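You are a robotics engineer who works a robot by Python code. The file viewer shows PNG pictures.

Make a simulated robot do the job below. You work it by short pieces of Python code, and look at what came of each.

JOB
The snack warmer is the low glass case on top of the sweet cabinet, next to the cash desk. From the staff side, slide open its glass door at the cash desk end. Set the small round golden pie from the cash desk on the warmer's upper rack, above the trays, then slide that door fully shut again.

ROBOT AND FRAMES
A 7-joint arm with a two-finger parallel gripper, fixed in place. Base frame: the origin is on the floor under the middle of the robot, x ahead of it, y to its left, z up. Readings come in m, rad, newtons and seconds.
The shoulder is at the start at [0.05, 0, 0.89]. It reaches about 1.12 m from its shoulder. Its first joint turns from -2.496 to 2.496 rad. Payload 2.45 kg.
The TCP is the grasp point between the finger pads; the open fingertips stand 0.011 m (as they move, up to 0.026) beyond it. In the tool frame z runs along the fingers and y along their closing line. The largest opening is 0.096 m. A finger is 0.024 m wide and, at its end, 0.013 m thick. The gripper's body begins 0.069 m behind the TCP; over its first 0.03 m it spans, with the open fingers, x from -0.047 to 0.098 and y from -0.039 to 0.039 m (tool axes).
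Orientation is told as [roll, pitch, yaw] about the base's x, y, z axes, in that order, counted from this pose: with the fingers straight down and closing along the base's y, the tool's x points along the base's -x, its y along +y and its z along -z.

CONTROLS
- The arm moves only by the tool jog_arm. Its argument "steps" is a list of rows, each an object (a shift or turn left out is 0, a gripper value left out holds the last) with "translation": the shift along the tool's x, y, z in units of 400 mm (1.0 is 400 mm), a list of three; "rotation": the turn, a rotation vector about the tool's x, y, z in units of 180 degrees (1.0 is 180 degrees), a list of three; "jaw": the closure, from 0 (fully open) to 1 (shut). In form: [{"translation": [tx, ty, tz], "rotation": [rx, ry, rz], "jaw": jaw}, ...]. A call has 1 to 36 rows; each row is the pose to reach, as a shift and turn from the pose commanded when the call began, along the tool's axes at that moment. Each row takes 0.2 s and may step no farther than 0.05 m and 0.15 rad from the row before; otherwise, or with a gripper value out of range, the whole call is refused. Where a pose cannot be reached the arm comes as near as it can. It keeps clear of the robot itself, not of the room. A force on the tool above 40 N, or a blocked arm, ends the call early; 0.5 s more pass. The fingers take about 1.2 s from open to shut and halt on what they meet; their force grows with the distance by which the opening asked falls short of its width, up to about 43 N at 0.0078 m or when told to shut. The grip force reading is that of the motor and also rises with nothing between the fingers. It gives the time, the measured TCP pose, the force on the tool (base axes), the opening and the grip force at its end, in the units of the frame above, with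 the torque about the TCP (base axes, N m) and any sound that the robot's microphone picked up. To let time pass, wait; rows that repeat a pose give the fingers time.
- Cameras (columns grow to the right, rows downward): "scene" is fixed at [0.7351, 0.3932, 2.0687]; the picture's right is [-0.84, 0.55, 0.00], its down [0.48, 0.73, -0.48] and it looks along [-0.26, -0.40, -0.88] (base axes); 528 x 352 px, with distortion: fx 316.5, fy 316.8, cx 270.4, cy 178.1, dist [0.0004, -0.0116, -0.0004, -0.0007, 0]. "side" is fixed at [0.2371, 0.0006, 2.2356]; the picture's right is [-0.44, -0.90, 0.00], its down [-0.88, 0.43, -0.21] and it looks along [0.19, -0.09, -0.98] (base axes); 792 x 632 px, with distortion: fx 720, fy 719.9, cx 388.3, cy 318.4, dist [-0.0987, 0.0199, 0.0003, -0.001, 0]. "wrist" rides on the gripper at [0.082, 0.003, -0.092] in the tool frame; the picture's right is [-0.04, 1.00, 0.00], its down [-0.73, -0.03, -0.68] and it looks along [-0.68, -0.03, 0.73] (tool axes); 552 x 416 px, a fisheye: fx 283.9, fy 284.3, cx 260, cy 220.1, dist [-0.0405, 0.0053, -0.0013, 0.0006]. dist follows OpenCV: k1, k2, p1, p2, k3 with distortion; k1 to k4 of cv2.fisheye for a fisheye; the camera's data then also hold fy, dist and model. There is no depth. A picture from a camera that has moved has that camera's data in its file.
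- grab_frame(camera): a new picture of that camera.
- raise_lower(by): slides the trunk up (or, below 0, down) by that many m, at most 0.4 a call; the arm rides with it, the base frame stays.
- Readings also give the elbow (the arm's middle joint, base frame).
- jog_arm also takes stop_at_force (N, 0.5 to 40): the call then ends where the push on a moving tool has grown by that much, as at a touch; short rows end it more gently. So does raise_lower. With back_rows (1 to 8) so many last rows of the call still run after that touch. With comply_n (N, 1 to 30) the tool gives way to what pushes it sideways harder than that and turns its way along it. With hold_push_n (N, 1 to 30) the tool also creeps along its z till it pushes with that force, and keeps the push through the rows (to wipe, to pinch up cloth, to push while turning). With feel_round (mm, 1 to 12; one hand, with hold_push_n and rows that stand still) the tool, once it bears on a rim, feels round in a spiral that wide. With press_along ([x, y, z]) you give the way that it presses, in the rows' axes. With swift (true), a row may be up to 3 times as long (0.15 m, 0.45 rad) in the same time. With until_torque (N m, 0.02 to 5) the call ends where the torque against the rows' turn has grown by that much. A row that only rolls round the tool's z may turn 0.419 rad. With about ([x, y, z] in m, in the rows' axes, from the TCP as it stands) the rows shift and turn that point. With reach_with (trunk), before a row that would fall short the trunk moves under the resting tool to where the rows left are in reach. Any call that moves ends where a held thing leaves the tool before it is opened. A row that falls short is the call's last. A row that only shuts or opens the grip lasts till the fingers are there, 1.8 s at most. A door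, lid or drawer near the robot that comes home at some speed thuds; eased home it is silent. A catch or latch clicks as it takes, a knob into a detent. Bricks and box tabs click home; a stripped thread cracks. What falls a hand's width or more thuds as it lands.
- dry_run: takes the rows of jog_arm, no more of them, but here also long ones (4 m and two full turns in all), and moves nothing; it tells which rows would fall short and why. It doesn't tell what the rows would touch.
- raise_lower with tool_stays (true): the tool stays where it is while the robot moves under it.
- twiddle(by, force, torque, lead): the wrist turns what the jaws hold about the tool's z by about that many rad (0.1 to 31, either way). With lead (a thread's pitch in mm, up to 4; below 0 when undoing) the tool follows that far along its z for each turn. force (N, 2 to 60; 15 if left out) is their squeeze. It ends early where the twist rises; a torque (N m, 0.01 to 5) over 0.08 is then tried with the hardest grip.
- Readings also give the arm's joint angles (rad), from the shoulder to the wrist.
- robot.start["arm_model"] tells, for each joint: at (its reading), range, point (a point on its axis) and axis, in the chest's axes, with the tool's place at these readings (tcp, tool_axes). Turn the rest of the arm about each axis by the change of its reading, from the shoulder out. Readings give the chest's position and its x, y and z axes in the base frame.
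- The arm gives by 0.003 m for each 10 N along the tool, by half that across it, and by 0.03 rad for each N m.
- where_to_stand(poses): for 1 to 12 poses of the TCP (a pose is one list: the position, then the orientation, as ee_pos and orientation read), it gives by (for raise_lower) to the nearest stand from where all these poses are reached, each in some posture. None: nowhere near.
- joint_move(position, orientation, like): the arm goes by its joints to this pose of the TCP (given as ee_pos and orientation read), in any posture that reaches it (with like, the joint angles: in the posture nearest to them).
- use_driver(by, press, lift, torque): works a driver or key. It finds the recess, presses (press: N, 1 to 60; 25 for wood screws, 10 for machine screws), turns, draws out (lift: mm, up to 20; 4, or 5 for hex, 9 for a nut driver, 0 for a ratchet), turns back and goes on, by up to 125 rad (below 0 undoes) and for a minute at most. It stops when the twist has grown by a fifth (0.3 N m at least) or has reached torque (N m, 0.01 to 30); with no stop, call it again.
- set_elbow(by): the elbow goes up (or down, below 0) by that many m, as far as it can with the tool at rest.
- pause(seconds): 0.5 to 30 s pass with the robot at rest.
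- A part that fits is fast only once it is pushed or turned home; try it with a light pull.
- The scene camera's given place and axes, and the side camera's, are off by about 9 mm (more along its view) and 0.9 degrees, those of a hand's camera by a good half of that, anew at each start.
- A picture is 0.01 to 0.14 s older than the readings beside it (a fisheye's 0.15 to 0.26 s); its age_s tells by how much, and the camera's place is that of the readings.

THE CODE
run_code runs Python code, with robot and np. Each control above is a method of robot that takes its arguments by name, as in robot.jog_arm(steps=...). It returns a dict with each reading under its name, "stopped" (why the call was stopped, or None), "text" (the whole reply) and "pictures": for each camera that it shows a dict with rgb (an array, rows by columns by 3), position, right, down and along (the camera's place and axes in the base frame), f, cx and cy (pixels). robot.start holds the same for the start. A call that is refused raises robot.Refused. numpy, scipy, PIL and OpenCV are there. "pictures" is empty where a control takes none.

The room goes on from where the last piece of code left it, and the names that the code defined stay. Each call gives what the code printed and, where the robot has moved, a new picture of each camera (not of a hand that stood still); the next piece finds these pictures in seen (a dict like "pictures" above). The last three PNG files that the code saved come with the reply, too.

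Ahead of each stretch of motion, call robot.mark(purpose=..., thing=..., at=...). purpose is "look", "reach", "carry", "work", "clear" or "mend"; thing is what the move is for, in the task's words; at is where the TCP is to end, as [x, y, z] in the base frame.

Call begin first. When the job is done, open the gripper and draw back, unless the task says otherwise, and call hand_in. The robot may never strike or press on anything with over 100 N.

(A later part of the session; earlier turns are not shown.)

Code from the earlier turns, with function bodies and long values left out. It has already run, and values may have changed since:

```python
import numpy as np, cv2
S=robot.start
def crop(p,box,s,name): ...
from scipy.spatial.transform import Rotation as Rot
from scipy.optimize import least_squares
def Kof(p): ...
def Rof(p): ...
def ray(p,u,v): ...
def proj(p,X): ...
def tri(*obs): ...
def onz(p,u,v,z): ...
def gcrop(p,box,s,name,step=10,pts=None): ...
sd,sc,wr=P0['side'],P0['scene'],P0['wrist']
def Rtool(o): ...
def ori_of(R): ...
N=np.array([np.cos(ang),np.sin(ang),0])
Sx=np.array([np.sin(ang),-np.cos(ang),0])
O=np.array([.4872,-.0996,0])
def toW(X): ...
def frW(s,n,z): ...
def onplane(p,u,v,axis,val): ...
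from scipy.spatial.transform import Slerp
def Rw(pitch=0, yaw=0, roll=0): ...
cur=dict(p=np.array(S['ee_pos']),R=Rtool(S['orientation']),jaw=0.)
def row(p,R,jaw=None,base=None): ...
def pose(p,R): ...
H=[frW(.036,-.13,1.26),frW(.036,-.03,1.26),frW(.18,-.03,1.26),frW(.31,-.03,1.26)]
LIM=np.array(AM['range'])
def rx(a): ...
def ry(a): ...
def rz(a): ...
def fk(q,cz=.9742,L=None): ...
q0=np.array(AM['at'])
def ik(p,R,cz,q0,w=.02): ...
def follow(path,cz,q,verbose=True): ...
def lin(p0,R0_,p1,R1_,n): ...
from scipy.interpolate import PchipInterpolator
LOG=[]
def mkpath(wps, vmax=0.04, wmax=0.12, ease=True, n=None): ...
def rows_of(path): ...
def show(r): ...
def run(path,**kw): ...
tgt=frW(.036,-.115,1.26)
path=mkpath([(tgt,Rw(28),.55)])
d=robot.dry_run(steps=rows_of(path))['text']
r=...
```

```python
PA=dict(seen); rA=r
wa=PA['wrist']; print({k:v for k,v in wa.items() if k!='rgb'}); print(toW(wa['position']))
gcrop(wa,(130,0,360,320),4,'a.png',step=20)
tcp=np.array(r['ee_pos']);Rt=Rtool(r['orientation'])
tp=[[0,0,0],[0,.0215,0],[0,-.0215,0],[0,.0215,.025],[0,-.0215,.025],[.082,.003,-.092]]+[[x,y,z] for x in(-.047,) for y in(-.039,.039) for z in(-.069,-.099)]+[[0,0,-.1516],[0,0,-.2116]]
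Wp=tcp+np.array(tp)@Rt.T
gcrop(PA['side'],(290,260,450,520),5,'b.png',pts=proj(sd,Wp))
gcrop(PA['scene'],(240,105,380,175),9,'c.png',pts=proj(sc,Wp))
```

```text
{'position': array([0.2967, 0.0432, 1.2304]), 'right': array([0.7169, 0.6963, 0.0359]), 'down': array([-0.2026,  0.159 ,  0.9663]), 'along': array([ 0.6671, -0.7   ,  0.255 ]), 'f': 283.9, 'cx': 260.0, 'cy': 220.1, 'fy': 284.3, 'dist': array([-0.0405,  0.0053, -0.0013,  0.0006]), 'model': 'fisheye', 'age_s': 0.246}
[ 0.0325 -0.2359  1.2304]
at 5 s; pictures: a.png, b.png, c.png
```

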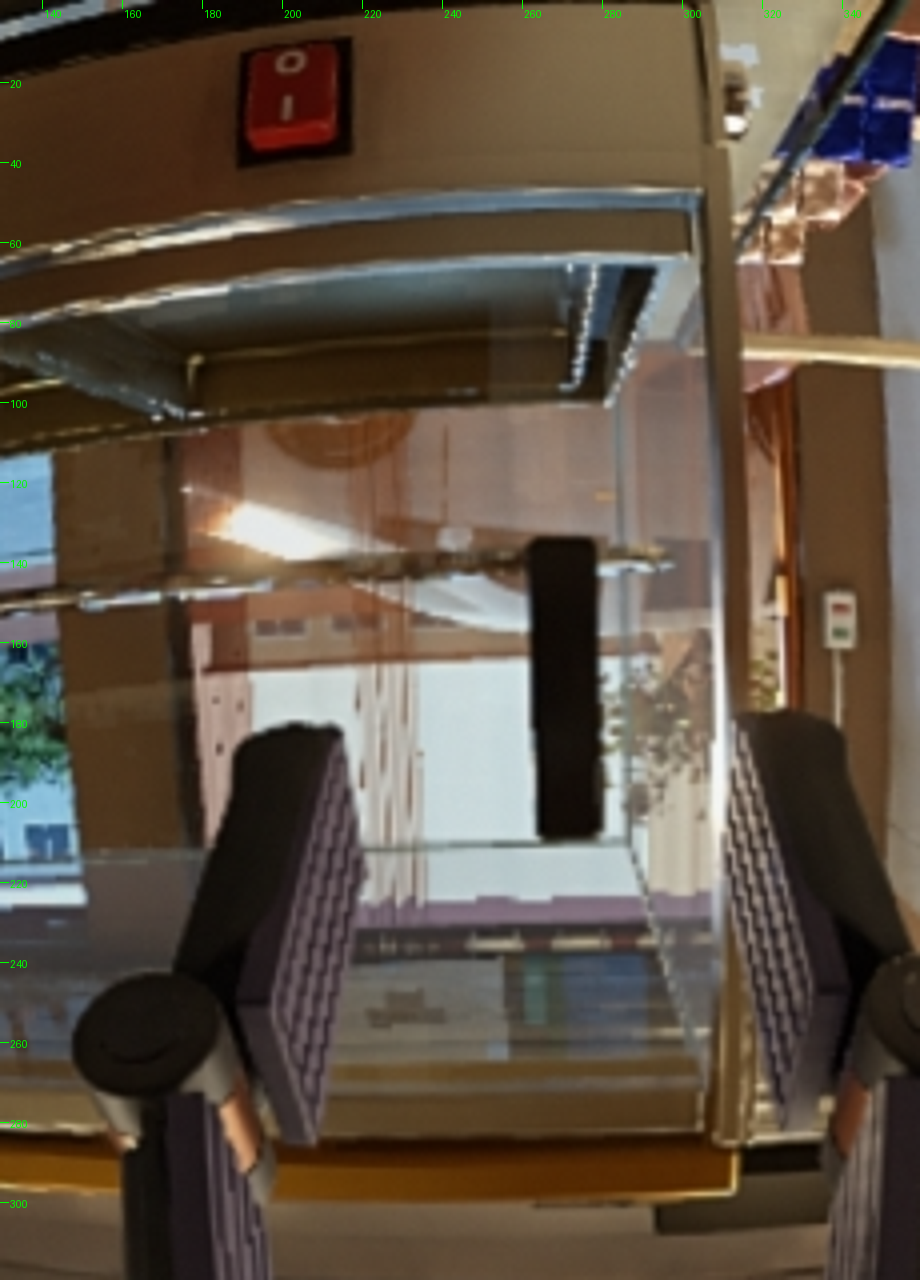

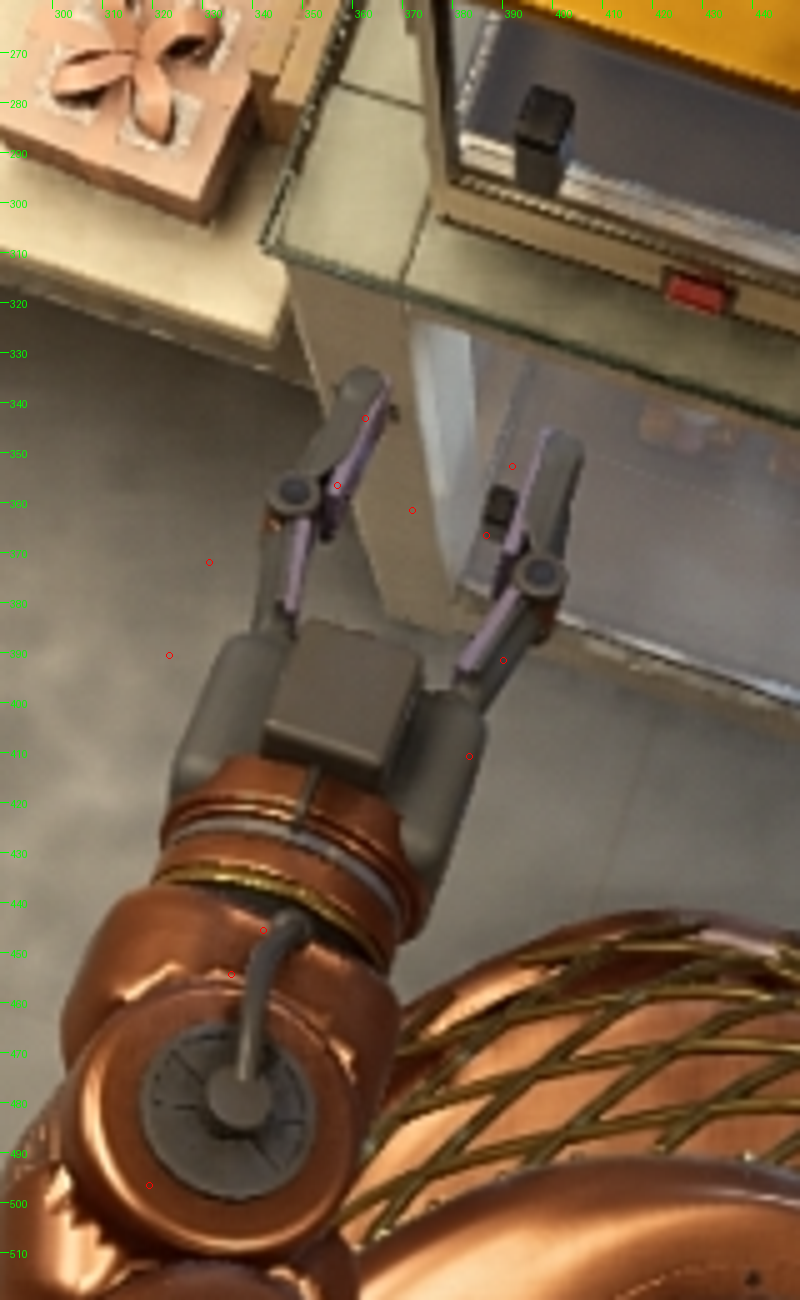

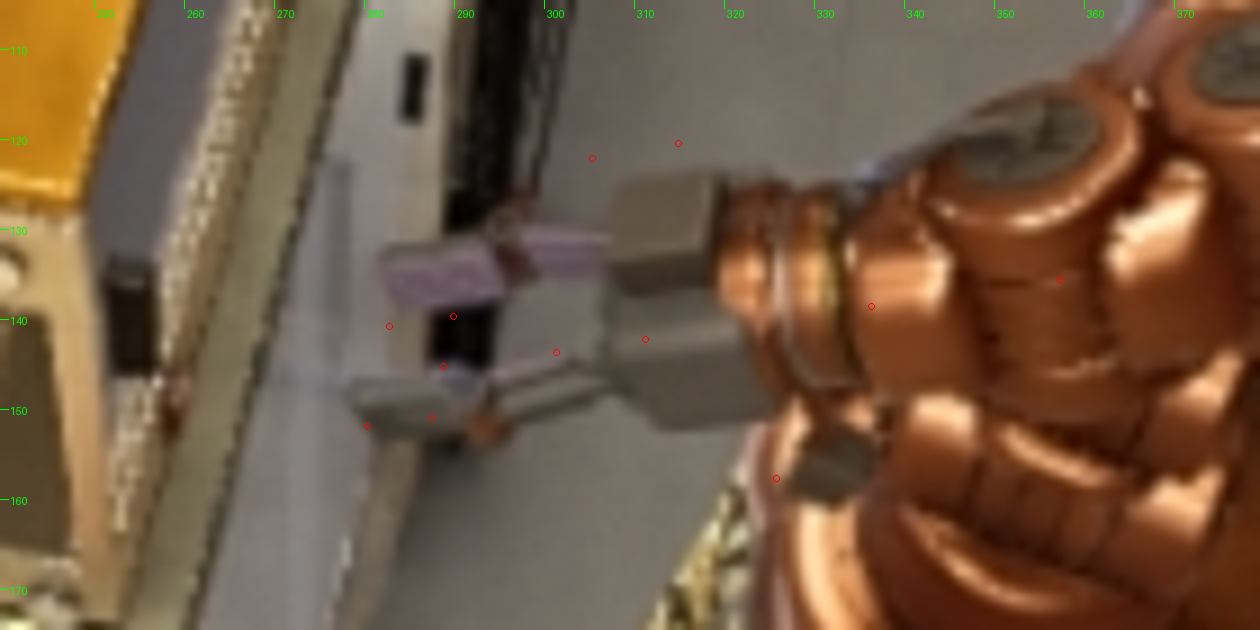

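```python
for uv in[(261.5,136),(278.5,136),(263.5,208),(279.5,208)]: print('handle',uv,onplane(wa,*uv,'n',-.02),onplane(wa,*uv,'n',-.01))
for uv in[(313.5,298),(314,286),(305,283),(305,273),(250,283),(250,273),(250,265),(304,47),(301,63),(311,180),(317,160)]: print(uv,onplane(wa,*uv,'n',-.005))
print('rack',onplane(wa,230,141,'n',.05),onplane(wa,297,140,'n',.05))
print('far top corner',onplane(wa,286.5,210,'n',.345))
print(proj(wa,tcp+np.array([[.012,.0215,.025],[.012,-.0215,.025],[-.012,.0215,.025],[-.012,-.0215,.025]])@Rt.T))
r=robot.raise_lower(by=-.3,tool_stays=True); LOG.append(r); show(r); print(r['text'])
```

```text
handle (261.5, 136) [ 0.0353 -0.02    1.2221] [ 0.0355 -0.01    1.2217]
handle (278.5, 136) [ 0.0226 -0.02    1.2224] [ 0.0221 -0.01    1.2221]
handle (263.5, 208) [ 0.0357 -0.02    1.2777] [ 0.0359 -0.01    1.2799]
handle (279.5, 208) [ 0.0233 -0.02    1.2781] [ 0.0229 -0.01    1.2803]
(313.5, 298) [-0.0086 -0.005   1.3689]
(314, 286) [-0.0085 -0.005   1.3558]
(305, 283) [ 1.0000e-04 -5.0000e-03  1.3522e+00]
(305, 273) [ 4.0000e-04 -5.0000e-03  1.3419e+00]
(250, 283) [ 0.0505 -0.005   1.3503]
(250, 273) [ 0.05   -0.005   1.3401]
(250, 265) [ 0.0496 -0.005   1.3322]
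(304, 47) [-0.0027 -0.005   1.1438]
(301, 63) [ 8.000e-04 -5.000e-03  1.159e+00]
(311, 180) [-0.004  -0.005   1.2585]
(317, 160) [-0.0092 -0.005   1.242 ]
rack [0.068 0.05  1.223] [9.0000e-04 5.0000e-02 1.2242e+00]
far top corner [-0.0069  0.345   1.3635]
[[303.5811334  164.96519323]
 [215.69632352 167.85141206]
 [301.24300927 202.95441958]
 [221.65700613 205.27864742]]
stopped None | W [ 0.0357 -0.1143  1.2622] F [0.3, -0.8, -0.4] M [0.01, -0.01, 0.01] w 0.0429 gf 0.1 q [-0.393, -0.14, -0.194, 0.435, -0.592, 0.436, 1.105] chest [-0.0001, 0.0001, 0.8535] t 7.5
t: 7.5
ee_pos: [0.3808, -0.0446, 1.2622]
orientation: [0.003, -1.082, -0.781]
force: [0.3, -0.8, -0.4]
moment: [0.01, -0.01, 0.01]
grip_width: 0.0429
grasp_force: 0.1
joint angles: [-0.393, -0.14, -0.194, 0.435, -0.592, 0.436, 1.105]
elbow: [-0.0059, 0.0691, 1.3438]
out of reach, approached as far as the arm can: row 1
trunk travel left (down, up): [-0.429, 0.211]
chest position: [-0.0001, 0.0001, 0.8535]
chest axes: [[1.0, 0.0, 0.0001], [0.0, 1.0, -0.0001], [-0.0001, 0.0001, 1.0]]
at 8 s; pictures: scene, wrist, side
```

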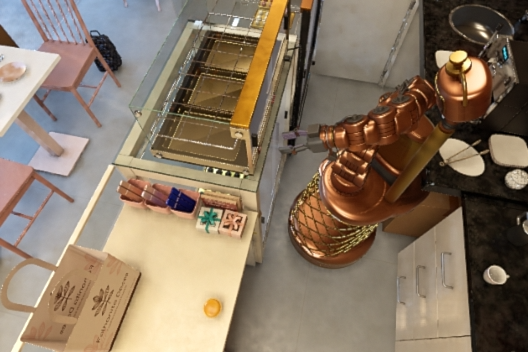

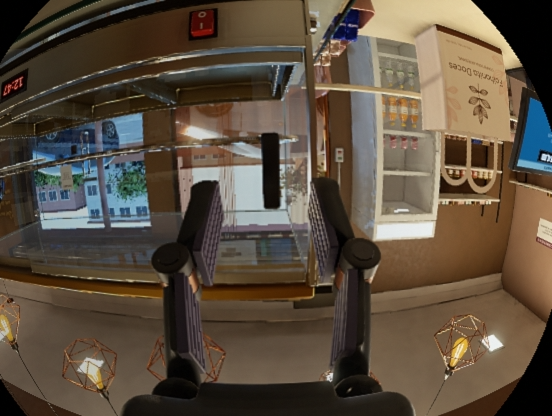

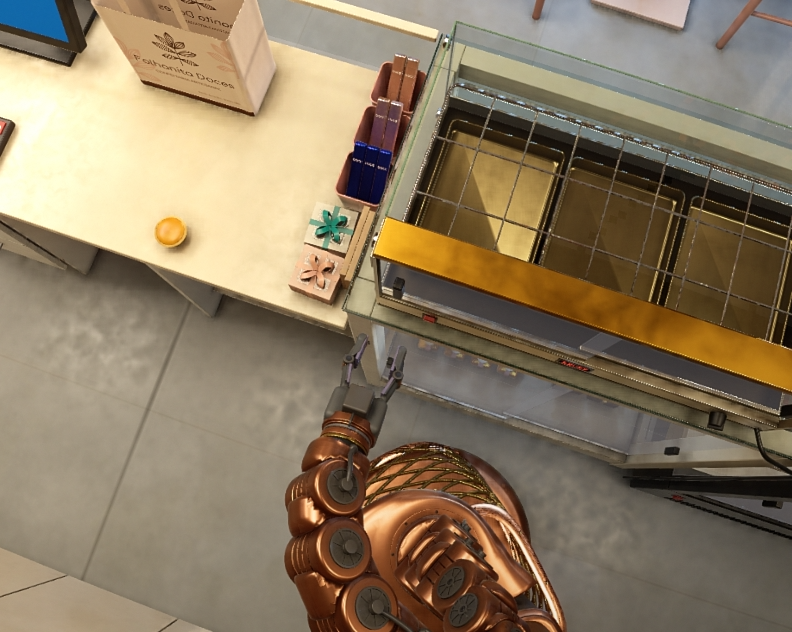

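```python
PB=dict(seen); rB=r
cur.update(p=np.array(r['ee_pos']),R=Rtool(r['orientation']))
gcrop(wa,(135,165,395,325),5.5,'a.png',step=10)
gcrop(wr,(70,185,470,325),3.6,'b.png',step=10)
gcrop(PA['side'],(320,325,420,425),11,'c.png',step=10)
o1,d1=ray(sc,487,11);o2,d2=ray(sc,459,57)
t=np.linalg.lstsq(np.c_[d1,-d2],np.array([0,0,.121]),rcond=None)[0]; print('head knob',o1+t[0]*d1,toW(o1+t[0]*d1))
q=np.array(r['joint angles']); print(np.array([toW(x) for x in fk(q,.8535)[2]]).round(3))
for dz in(0,.08,.13,.18):
  for pt in(10,20,28):
    u=np.array([0,0,dz])
    seq=[(frW(.03,-.035,1.255),Rw(pt)),(frW(.03,-.035,1.255)+u*.5,Rw(pt)),(frW(.03,-.035,1.255)+u,Rw(pt))]+[(frW(s,-.03,1.255)+u,Rw(pt)) for s in(.08,.13,.18,.23,.28)]+[(frW(.28,-.06,1.255)+u,Rw(pt))]
    print(dz,pt,robot.dry_run(steps=[row(p,R) for p,R in seq])['text'])
```

```text
head knob [-0.00568537  0.11288329  1.65014225] [ 0.1957 -0.4998  1.6501]
[[ 0.236 -0.381  0.853]
 [ 0.245 -0.385  0.922]
 [ 0.263 -0.392  0.989]
 [ 0.289 -0.404  1.054]
 [ 0.31  -0.427  1.116]
 [ 0.324 -0.462  1.176]
 [ 0.312 -0.482  1.241]
 [ 0.276 -0.486  1.3  ]
 [ 0.223 -0.471  1.343]
 [ 0.163 -0.441  1.361]
 [ 0.11  -0.414  1.377]
 [ 0.062 -0.364  1.377]
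 [ 0.036 -0.302  1.359]
 [ 0.036 -0.248  1.331]
 [ 0.036 -0.115  1.26 ]]
0 10 would fall short: row 5, 6, 7, 8, 9 (row 5: the arm would meet the robot's body; short by 0.038 m and 0.0 rad; another posture of the arm reaches the last pose; with reach_with the robot looks for a place from which the rows are in reach)
0 20 would fall short: row 7, 8, 9 (row 7: the arm would meet the robot's body; short by 0.041 m and 0.0 rad; another posture of the arm reaches the last pose; with reach_with the robot looks for a place from which the rows are in reach)
0 28 would fall short: row 8 (row 8: the arm would meet the robot's body; short by 0.047 m and 0.0 rad; the last pose is in reach with the trunk moved by -0.05 m; with reach_with the robot looks for a place from which the rows are in reach)
0.08 10 every row is in reach
0.08 20 every row is in reach
0.08 28 every row is in reach
0.13 10 every row is in reach
0.13 20 every row is in reach
0.13 28 every row is in reach
0.18 10 every row is in reach
0.18 20 every row is in reach
0.18 28 every row is in reach
at 8 s; pictures: scene, wrist, side, a.png, b.png, c.png
```

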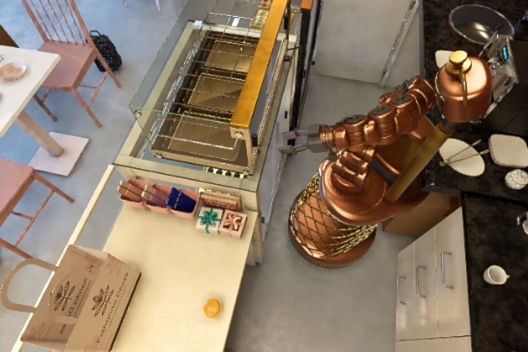

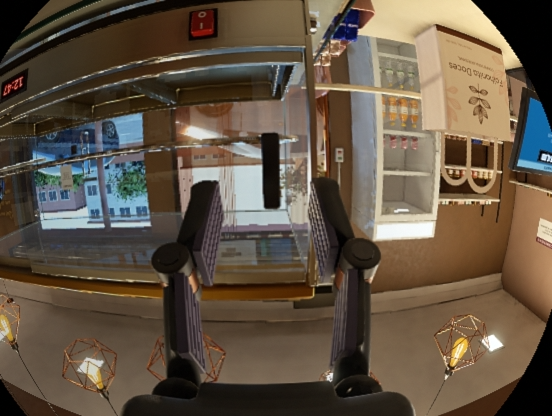

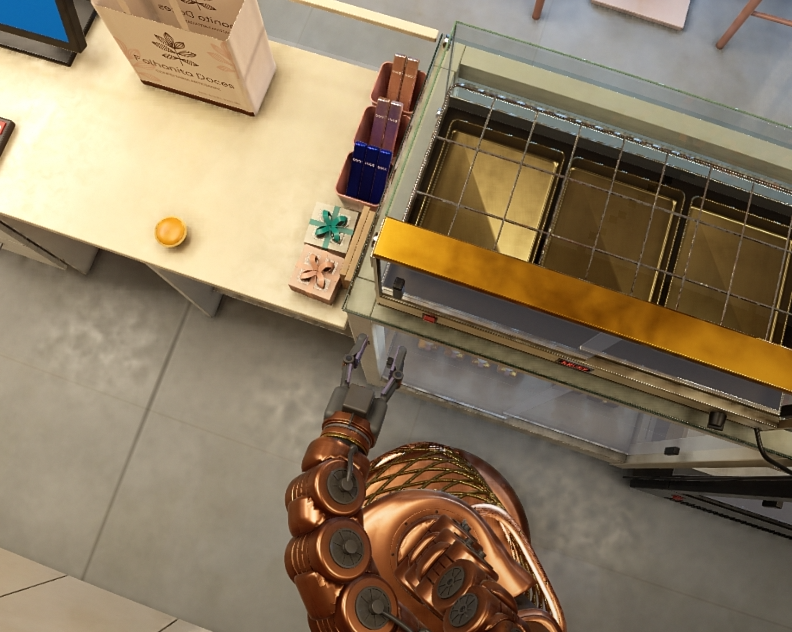

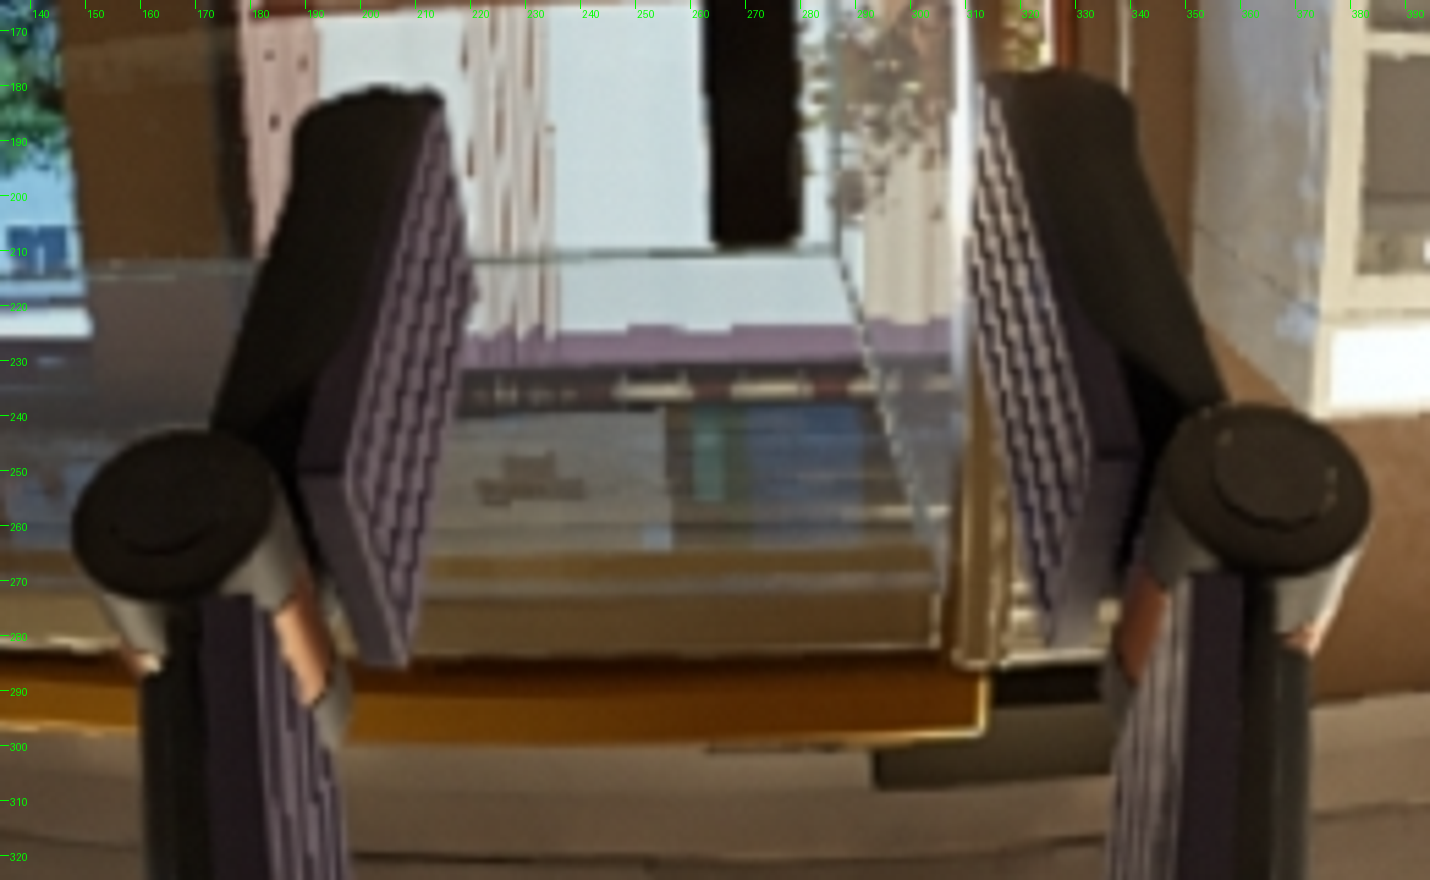

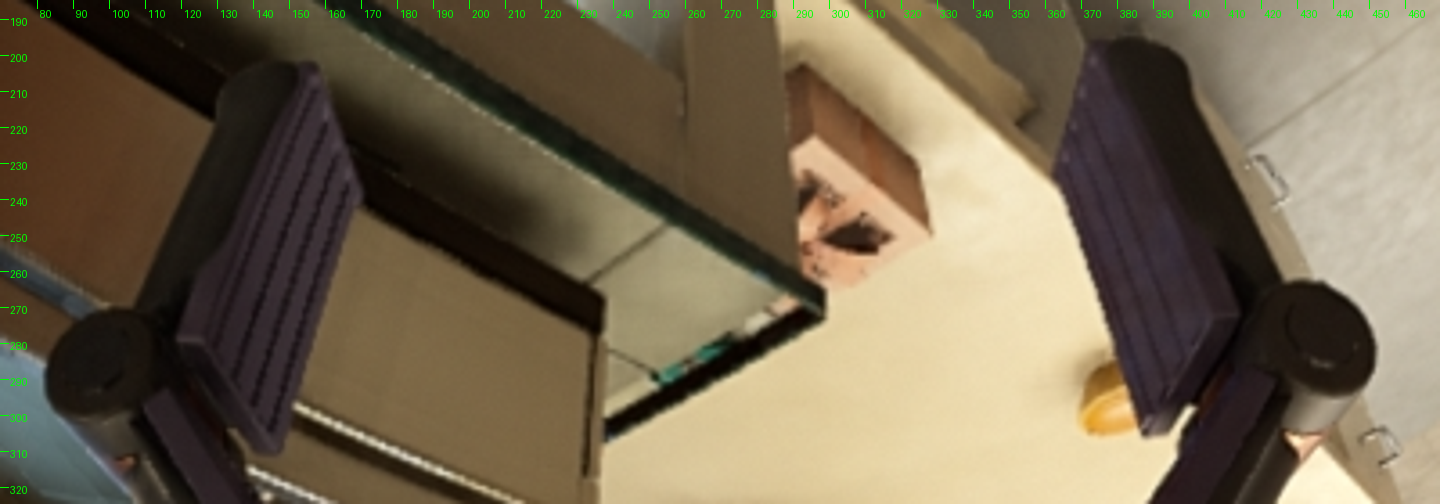

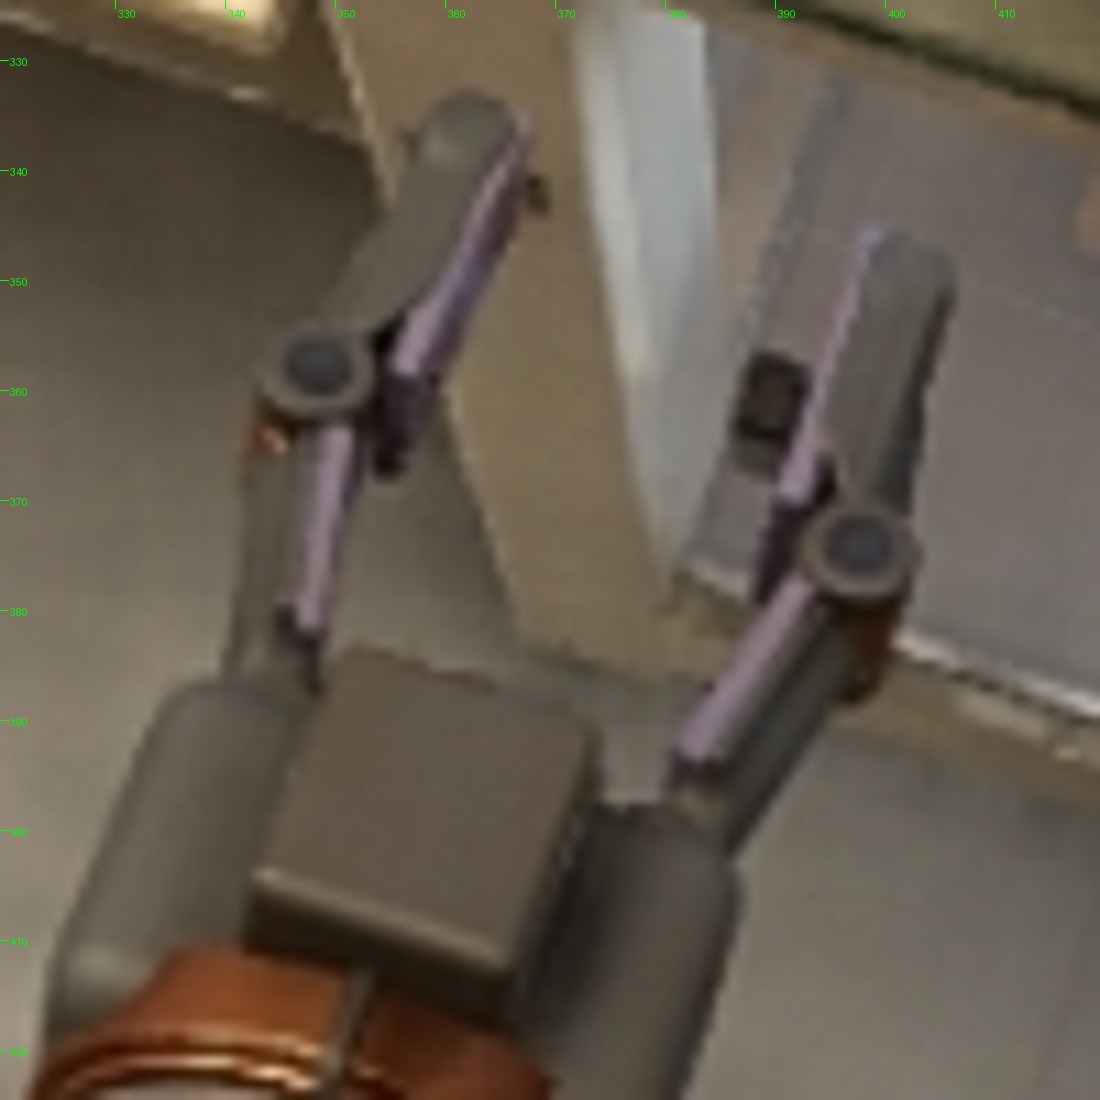

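```python
def toolpose(r): return np.array(r['ee_pos'],float),Rtool(r['orientation'])
VIEWS={'w0':(wr,S),'wA':(wa,rA)}
def corr(p,x,r=None):
    # x: 6 numbers, shift and turn in the camera's own axes
    Rm=Rof(p); Rn=Rm@Rot.from_rotvec(x[3:]).as_matrix(); q=dict(p)
    q.update(position=np.array(p['position'])+Rm@x[:3],right=Rn[:,0],down=Rn[:,1],along=Rn[:,2]); return q
LM={'gold':[('sd',372.7,253.3),('sc',248,126.5),('wA',313.5,298)],
 'gold2':[('sd',385.8,216),('sc',229.7,123.3)],
 'glassfar':[('sd',456,20.5),('sc',129.2,106.5),('wA',286.5,210)],
 'switch':[('sd',428.7,318.3),('sc',258.7,149.5),('wA',202,25)],
 'cab':[('sd',342,309),('sc',256,191.5),('w0',299,272)],
 'htop_front':[('sd',397,287),('wA',271.5,208.8),('sc',256.3,134.8)],
 'x1':[('sd',458.5,205),('sc',211.5,125.3)],'x2':[('sd',503.5,219.5),('sc',217.5,109)],'x3':[('sd',549,234),('sc',223,95)],'f1':[('sd',477,149.5),('sc',184,121)],
 'pie':[('sd',170.5,231),('sc',212.5,307.5)],
 'cabline':[('sd',369.5,316.5),('w0',255,246)],
}
# pads: (view, reading, opening key, side, x sign, tip?, u, v)
PADS=[('w0',S,0,-1,1,1,156,202.5),('w0',S,0,-1,-1,1,170.5,238.5),('w0',S,0,-1,-1,0,146.5,310),('w0',S,0,-1,1,0,128,279.5),
('w0',S,0,1,1,1,372.5,197),('w0',S,0,1,-1,1,362,234.5),('w0',S,0,1,-1,0,387.5,305),('w0',S,0,1,1,0,404,273),
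('wA',rA,1,-1,1,1,215,182.5),('wA',rA,1,-1,-1,1,221,218.5),('wA',rA,1,-1,-1,0,208.5,285),('wA',rA,1,-1,1,0,198,250.5),
('wA',rA,1,1,1,1,313,179.5),('wA',rA,1,1,-1,1,309.5,215),('wA',rA,1,1,-1,0,324,282),('wA',rA,1,1,1,0,333,247),
('sd',rA,1,1,-1,1,367.3,335),('sd',rA,1,-1,-1,1,398,345.3),('sd',rA,1,1,-1,0,357.5,359.3),('sd',rA,1,-1,-1,0,389.7,370),
('sc',rA,1,-1,-1,1,281.5,133),('sc',rA,1,-1,1,1,283.5,139.3),('sc',rA,1,1,-1,1,278.5,147)]
def BA(LM,PADS,verbose=True):
    names=list(LM)
    def cams(x):
        c={'sd':corr(sd,x[0:6]),'sc':corr(sc,x[6:12])}
        for k,(p,r) in VIEWS.items(): c[k]=corr(p,x[12:18])
        return c
    c0=cams(np.zeros(18)); X0=np.concatenate([tri(*[(c0[k],u,v) for k,u,v in LM[n]])[0] for n in names])
    x0=np.r_[np.zeros(18),.011,.022,.039,.012,X0]
    def f(x,rep=False):
        c=cams(x); res=[]
        for i,n in enumerate(names):
            for k,u,v in LM[n]:
                e=proj(c[k],x[22+3*i:25+3*i])[0]-[u,v]; res+=list(e/(1.0 if k[0]=='w' else .7))
                if rep and np.hypot(*e)>1.2: print(n,k,e.round(1))
        for k,r,ok,sy,sx,tip,u,v in PADS:
            p,R=toolpose(r); X=p+R@np.array([sx*x[21],sy*r['grip_width']/2,x[18+ok]-(0 if tip else x[20])])
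            e=proj(c[k],X)[0]-[u,v]; res+=list(e/1.0)
            if rep and np.hypot(*e)>1.2: print('pad',k,sy,sx,tip,e.round(1))
        sg=np.r_[[.005,.005,.008],[.009]*3,[.005,.005,.008],[.009]*3,[.003,.003,.004],[.005]*3]
        res+=list(x[:18]/sg)+[(x[18]-.011)/.001,(x[21]-.012)/.001]
        return np.array(res)
    s=least_squares(f,x0,loss='soft_l1',x_scale=.01); x=s.x
    if verbose:
        f(x,True); print('cost',s.cost); print(x[:18].reshape(3,6).round(4),'pads',x[18:22].round(4))
        for i,n in enumerate(names): print(n,toW(x[22+3*i:25+3*i]))
    return x,{n:x[22+3*i:25+3*i] for i,n in enumerate(names)}
xc,LX=BA(LM,PADS)
def CW(p): return corr(p,xc[12:18])
def CS(p): return corr(p,xc[0:6])
def CC(p): return corr(p,xc[6:12])
```

```text
pad w0 -1 -1 1 [-3.1 -1. ]
pad w0 -1 -1 0 [0.8 1. ]
pad w0 -1 1 0 [-1.9 -0.1]
pad w0 1 -1 1 [ 1.4 -2.6]
pad w0 1 -1 0 [-1.3  0.2]
pad w0 1 1 0 [ 1.  -0.8]
pad wA -1 1 1 [4.6 0.4]
pad wA -1 -1 1 [ 4.1 -0.8]
pad wA -1 -1 0 [ 8.  -0.2]
pad wA -1 1 0 [ 9.1 -0.1]
pad wA 1 1 1 [-1.5  0.8]
pad wA 1 -1 1 [-1.2  0.5]
pad wA 1 -1 0 [-4.6  0.4]
pad wA 1 1 0 [-6.4  0.4]
pad sd -1 -1 0 [-1. -1.]
pad sc -1 -1 1 [-0.5  1.9]
cost 54.65215033878041
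[[-0.003   0.0009  0.0052 -0.0032 -0.0027  0.0017]
 [-0.001   0.0019 -0.0003 -0.0098  0.0027 -0.0024]
 [-0.0027 -0.0071  0.0057  0.0002 -0.0003 -0.0013]] pads [0.0106 0.0244 0.0416 0.011 ]
gold [-0.0049 -0.0023  1.3604]
gold2 [-0.0049  0.0502  1.3602]
glassfar [-0.0045  0.3536  1.3586]
switch [ 0.0841 -0.0059  1.1147]
cab [-0.0588 -0.0266  1.0654]
htop_front [ 0.0322 -0.0127  1.273 ]
x1 [0.075  0.1482 1.2238]
x2 [0.1449 0.1473 1.2255]
x3 [0.2158 0.1497 1.219 ]
f1 [0.0751 0.2439 1.2216]
pie [-0.4448  0.0427  0.9175]
cabline [-0.0102 -0.0212  1.0581]
at 8 s; pictures: none, as the robot has not moved
```

```python
def BA(LM,PADS,verbose=True):
    names=list(LM); NK=1+max(p[2] for p in PADS); B=20+3*NK
    def cams(x):
        c={'sd':corr(sd,x[0:6]),'sc':corr(sc,x[6:12])}
        for k,(p,r) in VIEWS.items(): c[k]=corr(p,x[12:18])
        return c
    c0=cams(np.zeros(18)); X0=np.concatenate([tri(*[(c0[k],u,v) for k,u,v in LM[n]])[0] for n in names])
    x0=np.r_[np.zeros(18),.04,.011,np.tile([.015,0,0],NK),X0]
    def f(x,rep=False):
        c=cams(x); res=[]
        for i,n in enumerate(names):
            for k,u,v in LM[n]:
                e=proj(c[k],x[B+3*i:B+3+3*i])[0]-[u,v]; res+=list(e/(1.0 if k[0]=='w' else .7))
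                if rep and np.hypot(*e)>1.5: print(n,k,e.round(1))
        for k,r,ok,sy,sx,tip,u,v in PADS:
            zt,yt,yb=x[20+3*ok:23+3*ok]
            p,R=toolpose(r); X=p+R@np.array([sx*x[19],sy*(r['grip_width']/2+(yt if tip else yb)),zt-(0 if tip else x[18])])
            e=proj(c[k],X)[0]-[u,v]; res+=list(e/1.0)
            if rep and np.hypot(*e)>1.5: print('pad',k,sy,sx,tip,e.round(1))
        sg=np.r_[[.005,.005,.008],[.009]*3,[.005,.005,.008],[.009]*3,[.003,.003,.004],[.005]*3]
        res+=list(x[:18]/sg)+[(x[20]-.011)/.001,(x[19]-.0115)/.001,x[21]/.001,x[22]/.002]
        return np.array(res)
    s=least_squares(f,x0,loss='soft_l1',x_scale=.01); x=s.x
    if verbose:
        f(x,True); print('cost',s.cost); print(x[:18].reshape(3,6).round(4),'pads',x[18:B].round(4))
        for i,n in enumerate(names): print(n,toW(x[B+3*i:B+3+3*i]))
    return x,{n:x[B+3*i:B+3+3*i] for i,n in enumerate(names)}
xc,LX=BA(LM,PADS)
w=CW(wa)
for uv in[(261.5,136),(278.5,136),(263.5,208),(279.5,208)]: print('handle',uv,onplane(w,*uv,'n',-.013))
for uv in[(393,286),(402,288.5),(404.5,279.5),(396,276.5)]: print('handle top',uv,onplane(CS(sd),*uv,'z',1.273))
for uv in[(314,286),(305,283),(250,283),(250,273),(250,265),(304,47),(301,63),(311,180),(317,160)]: print(uv,onplane(w,*uv,'n',0))
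print('rack',onplane(w,230,141,'n',.055))
```

```text
pad w0 -1 -1 1 [-2.5 -0.6]
pad w0 -1 1 0 [-2.8  0. ]
pad w0 1 1 1 [-1.4 -0.7]
pad w0 1 -1 1 [-0.5 -2.2]
pad w0 1 -1 0 [-2.3  0.6]
pad sd 1 -1 0 [-1.3 -1.2]
pad sc -1 -1 1 [-0.4  1.5]
cost 22.676590325866897
[[-0.0027  0.0006  0.0009 -0.0032 -0.0031  0.0013]
 [-0.0009  0.0019 -0.0028 -0.0101  0.0022 -0.003 ]
 [-0.0022 -0.0074  0.0044 -0.0008 -0.0012 -0.0009]] pads [ 0.0419  0.0112  0.0106 -0.0001  0.0005  0.0247  0.0016  0.0031]
gold [-0.0054 -0.0019  1.3611]
gold2 [-0.0053  0.0509  1.3608]
glassfar [-0.0049  0.3554  1.3593]
switch [ 0.0841 -0.0053  1.1135]
cab [-0.0594 -0.0265  1.0654]
htop_front [ 0.0319 -0.0123  1.2731]
x1 [0.0749 0.1493 1.2237]
x2 [0.1451 0.1485 1.2252]
x3 [0.2163 0.151  1.2185]
f1 [0.075  0.2454 1.2216]
pie [-0.4464  0.0427  0.9181]
cabline [-0.0107 -0.021   1.0579]
handle (261.5, 136) [ 0.0378 -0.013   1.2161]
handle (278.5, 136) [ 0.025  -0.013   1.2165]
handle (263.5, 208) [ 0.0382 -0.013   1.272 ]
handle (279.5, 208) [ 0.0257 -0.013   1.2724]
handle top (393, 286) [ 0.0259 -0.0124  1.273 ]
handle top (402, 288.5) [ 0.0388 -0.0118  1.273 ]
handle top (404.5, 279.5) [0.0381 0.0014 1.273 ]
handle top (396, 276.5) [0.0256 0.0018 1.273 ]
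(314, 286) [-0.0059  0.      1.3493]
(305, 283) [0.0026 0.     1.3457]
(250, 283) [0.0528 0.     1.3439]
(250, 273) [0.0523 0.     1.3337]
(250, 265) [0.0519 0.     1.3259]
(304, 47) [0.     0.     1.1383]
(301, 63) [ 0.0035 -0.      1.1535]
(311, 180) [-0.0013 -0.      1.2524]
(317, 160) [-0.0065 -0.      1.236 ]
rack [0.0704 0.055  1.2171]
at 8 s; pictures: none, as the robot has not moved
```

```python
for dz in(.08,.11,.14,.18):
  for pt in(8,15):
    u=np.array([0,0,dz])
    seq=[(frW(.032,-.05,1.245),Rw(15)),(frW(.032,-.05,1.245)+u*.5,Rw(15)),(frW(.032,-.05,1.245)+u,Rw(15))]+[(frW(s,-.03,1.245)+u,Rw(15)) for s in(.032,.1,.16,.22,.28)]+[(frW(.28,-.06,1.245)+u,Rw(15))]
    seq+=[(frW(.15,-.07,1.23)+u,Rw(15,5)),(frW(0,-.08,1.2)+u,Rw(15,10)),(frW(-.2,-.08,1.1)+u,Rw(15,10)),(frW(-.43,-.05,.95)+u,Rw(pt,10)),(frW(-.445,.03,.915)+u,Rw(pt,10)),(frW(-.42,-.0,1.0)+u,Rw(pt,10)),(frW(-.25,-.07,1.15)+u,Rw(pt,10)),(frW(-.05,-.08,1.23)+u,Rw(pt,10)),(frW(.145,-.06,1.26)+u,Rw(pt)),(frW(.145,.04,1.26)+u,Rw(pt)),(frW(.145,.135,1.245)+u,Rw(pt))]
    print(dz,pt,robot.dry_run(steps=[row(p,R) for p,R in seq])['text'])
```

```text
0.08 8 every row is in reach
0.08 15 every row is in reach
0.11 8 every row is in reach
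0.11 15 every row is in reach
0.14 8 every row is in reach
0.14 15 every row is in reach
0.18 8 every row is in reach
0.18 15 every row is in reach
at 8 s; pictures: scene, wrist, side
```

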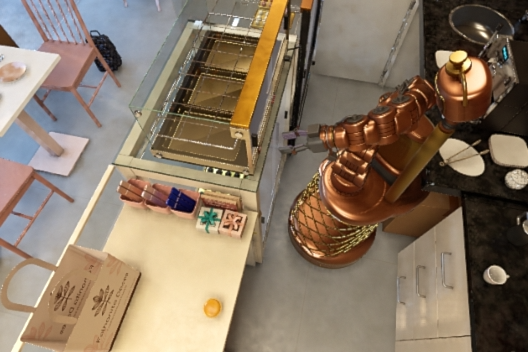

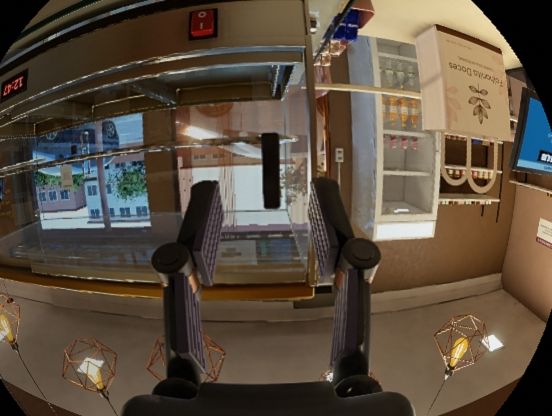

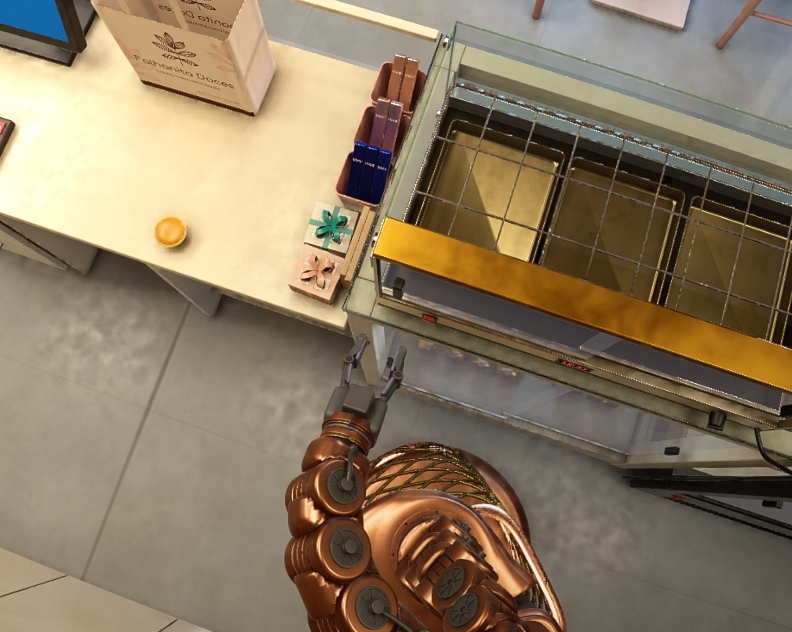

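```python
path=mkpath([(frW(.032,-.055,1.247),Rw(14),.68)],vmax=.025,wmax=.08)
d=robot.dry_run(steps=rows_of(path))['text'];print(len(path),d)
if 'every row' in d:
    robot.mark(purpose='reach',thing="handle of the warmer's glass door",at=list(map(float,frW(.032,-.03,1.247))))
    r=run(path)
    r=robot.raise_lower(by=-.14,tool_stays=True); LOG.append(r); show(r); print(r['text'])
```

```text
6 every row is in reach
stopped None | W [ 0.0327 -0.0548  1.2461] F [-0.3, 0.2, -0.6] M [-0.02, 0.01, 0.0] w 0.0309 gf 0.4 q [-0.257, -0.147, -0.3, 0.511, -0.66, 0.272, 1.285] chest [-0.0001, 0.0001, 0.8534] t 9.5
stopped None | W [ 0.0327 -0.0541  1.2467] F [0.4, -1.3, 0.0] M [0.01, 0.01, 0.02] w 0.0309 gf 0.1 q [-0.215, -0.101, -0.136, 0.358, -0.806, 0.407, 0.979] chest [0.0002, 0.0001, 0.7137] t 12.3
t: 12.3
ee_pos: [0.4258, -0.0848, 1.2467]
orientation: [0.005, -1.323, -0.786]
force: [0.4, -1.3, 0.0]
moment: [0.01, 0.01, 0.02]
grip_width: 0.0309
grasp_force: 0.1
joint angles: [-0.215, -0.101, -0.136, 0.358, -0.806, 0.407, 0.979]
elbow: [0.0362, 0.0653, 1.2242]
trunk travel left (down, up): [-0.289, 0.351]
chest position: [0.0002, 0.0001, 0.7137]
chest axes: [[1.0, 0.0, 0.0], [0.0, 1.0, -0.0001], [0.0, 0.0001, 1.0]]
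at 12 s; pictures: scene, wrist, side
```

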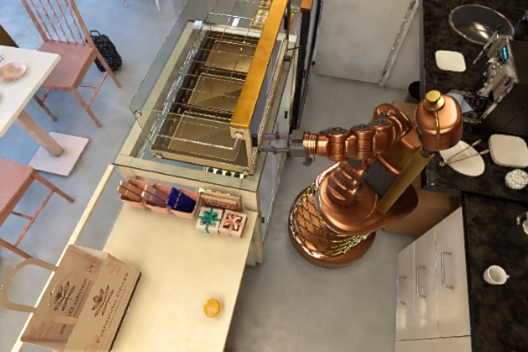

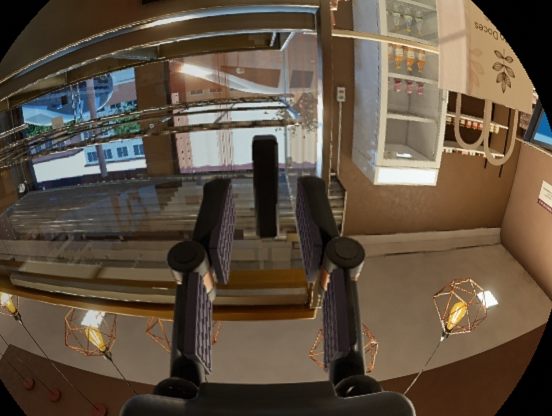

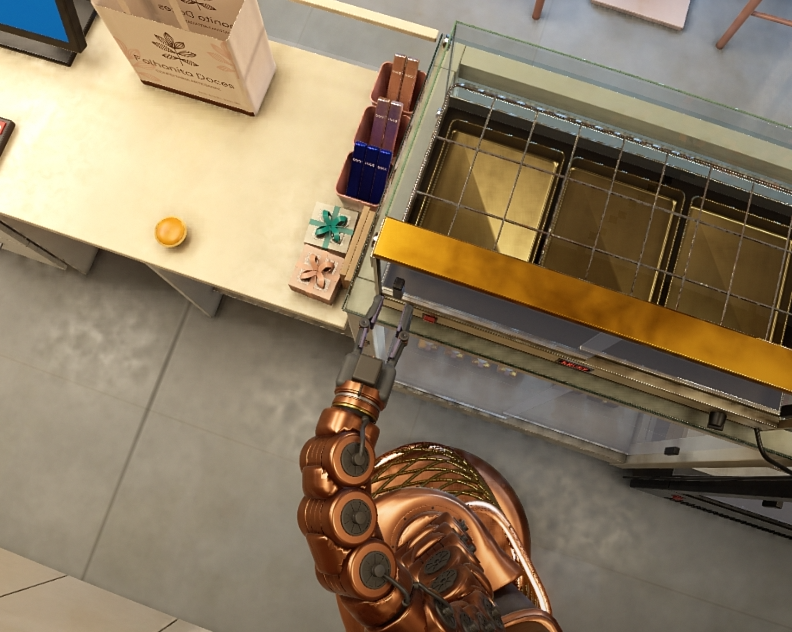

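```python
PC=dict(seen); rC=r; wc=PC['wrist']; w=CW(wc)
tcp,Rt=toolpose(rC)
hp=[frW(s,n,z) for s in(.0255,.0385) for n in(-.0123,.0015) for z in(1.216,1.273)]
gcrop(wc,(130,0,360,330),4,'a.png',step=20,pts=proj(w,hp))
tips=tcp+np.array([[sx*.0112,sy*.017,.0255] for sx in(-1,1) for sy in(-1,1)])@Rt.T
gcrop(PC['side'],(350,260,440,360),11,'b.png',pts=proj(CS(sd),np.r_[hp,tips]))
gcrop(PC['scene'],(240,120,320,175),14,'c.png',pts=proj(CC(sc),np.r_[hp,tips]))
print([toW(t) for t in tips])
```

```text
[array([ 0.0497, -0.0266,  1.2513]), array([ 0.0157, -0.0266,  1.2513]), array([ 0.0497, -0.0321,  1.2296]), array([ 0.0157, -0.0321,  1.2296])]
at 12 s; pictures: a.png, b.png, c.png
```

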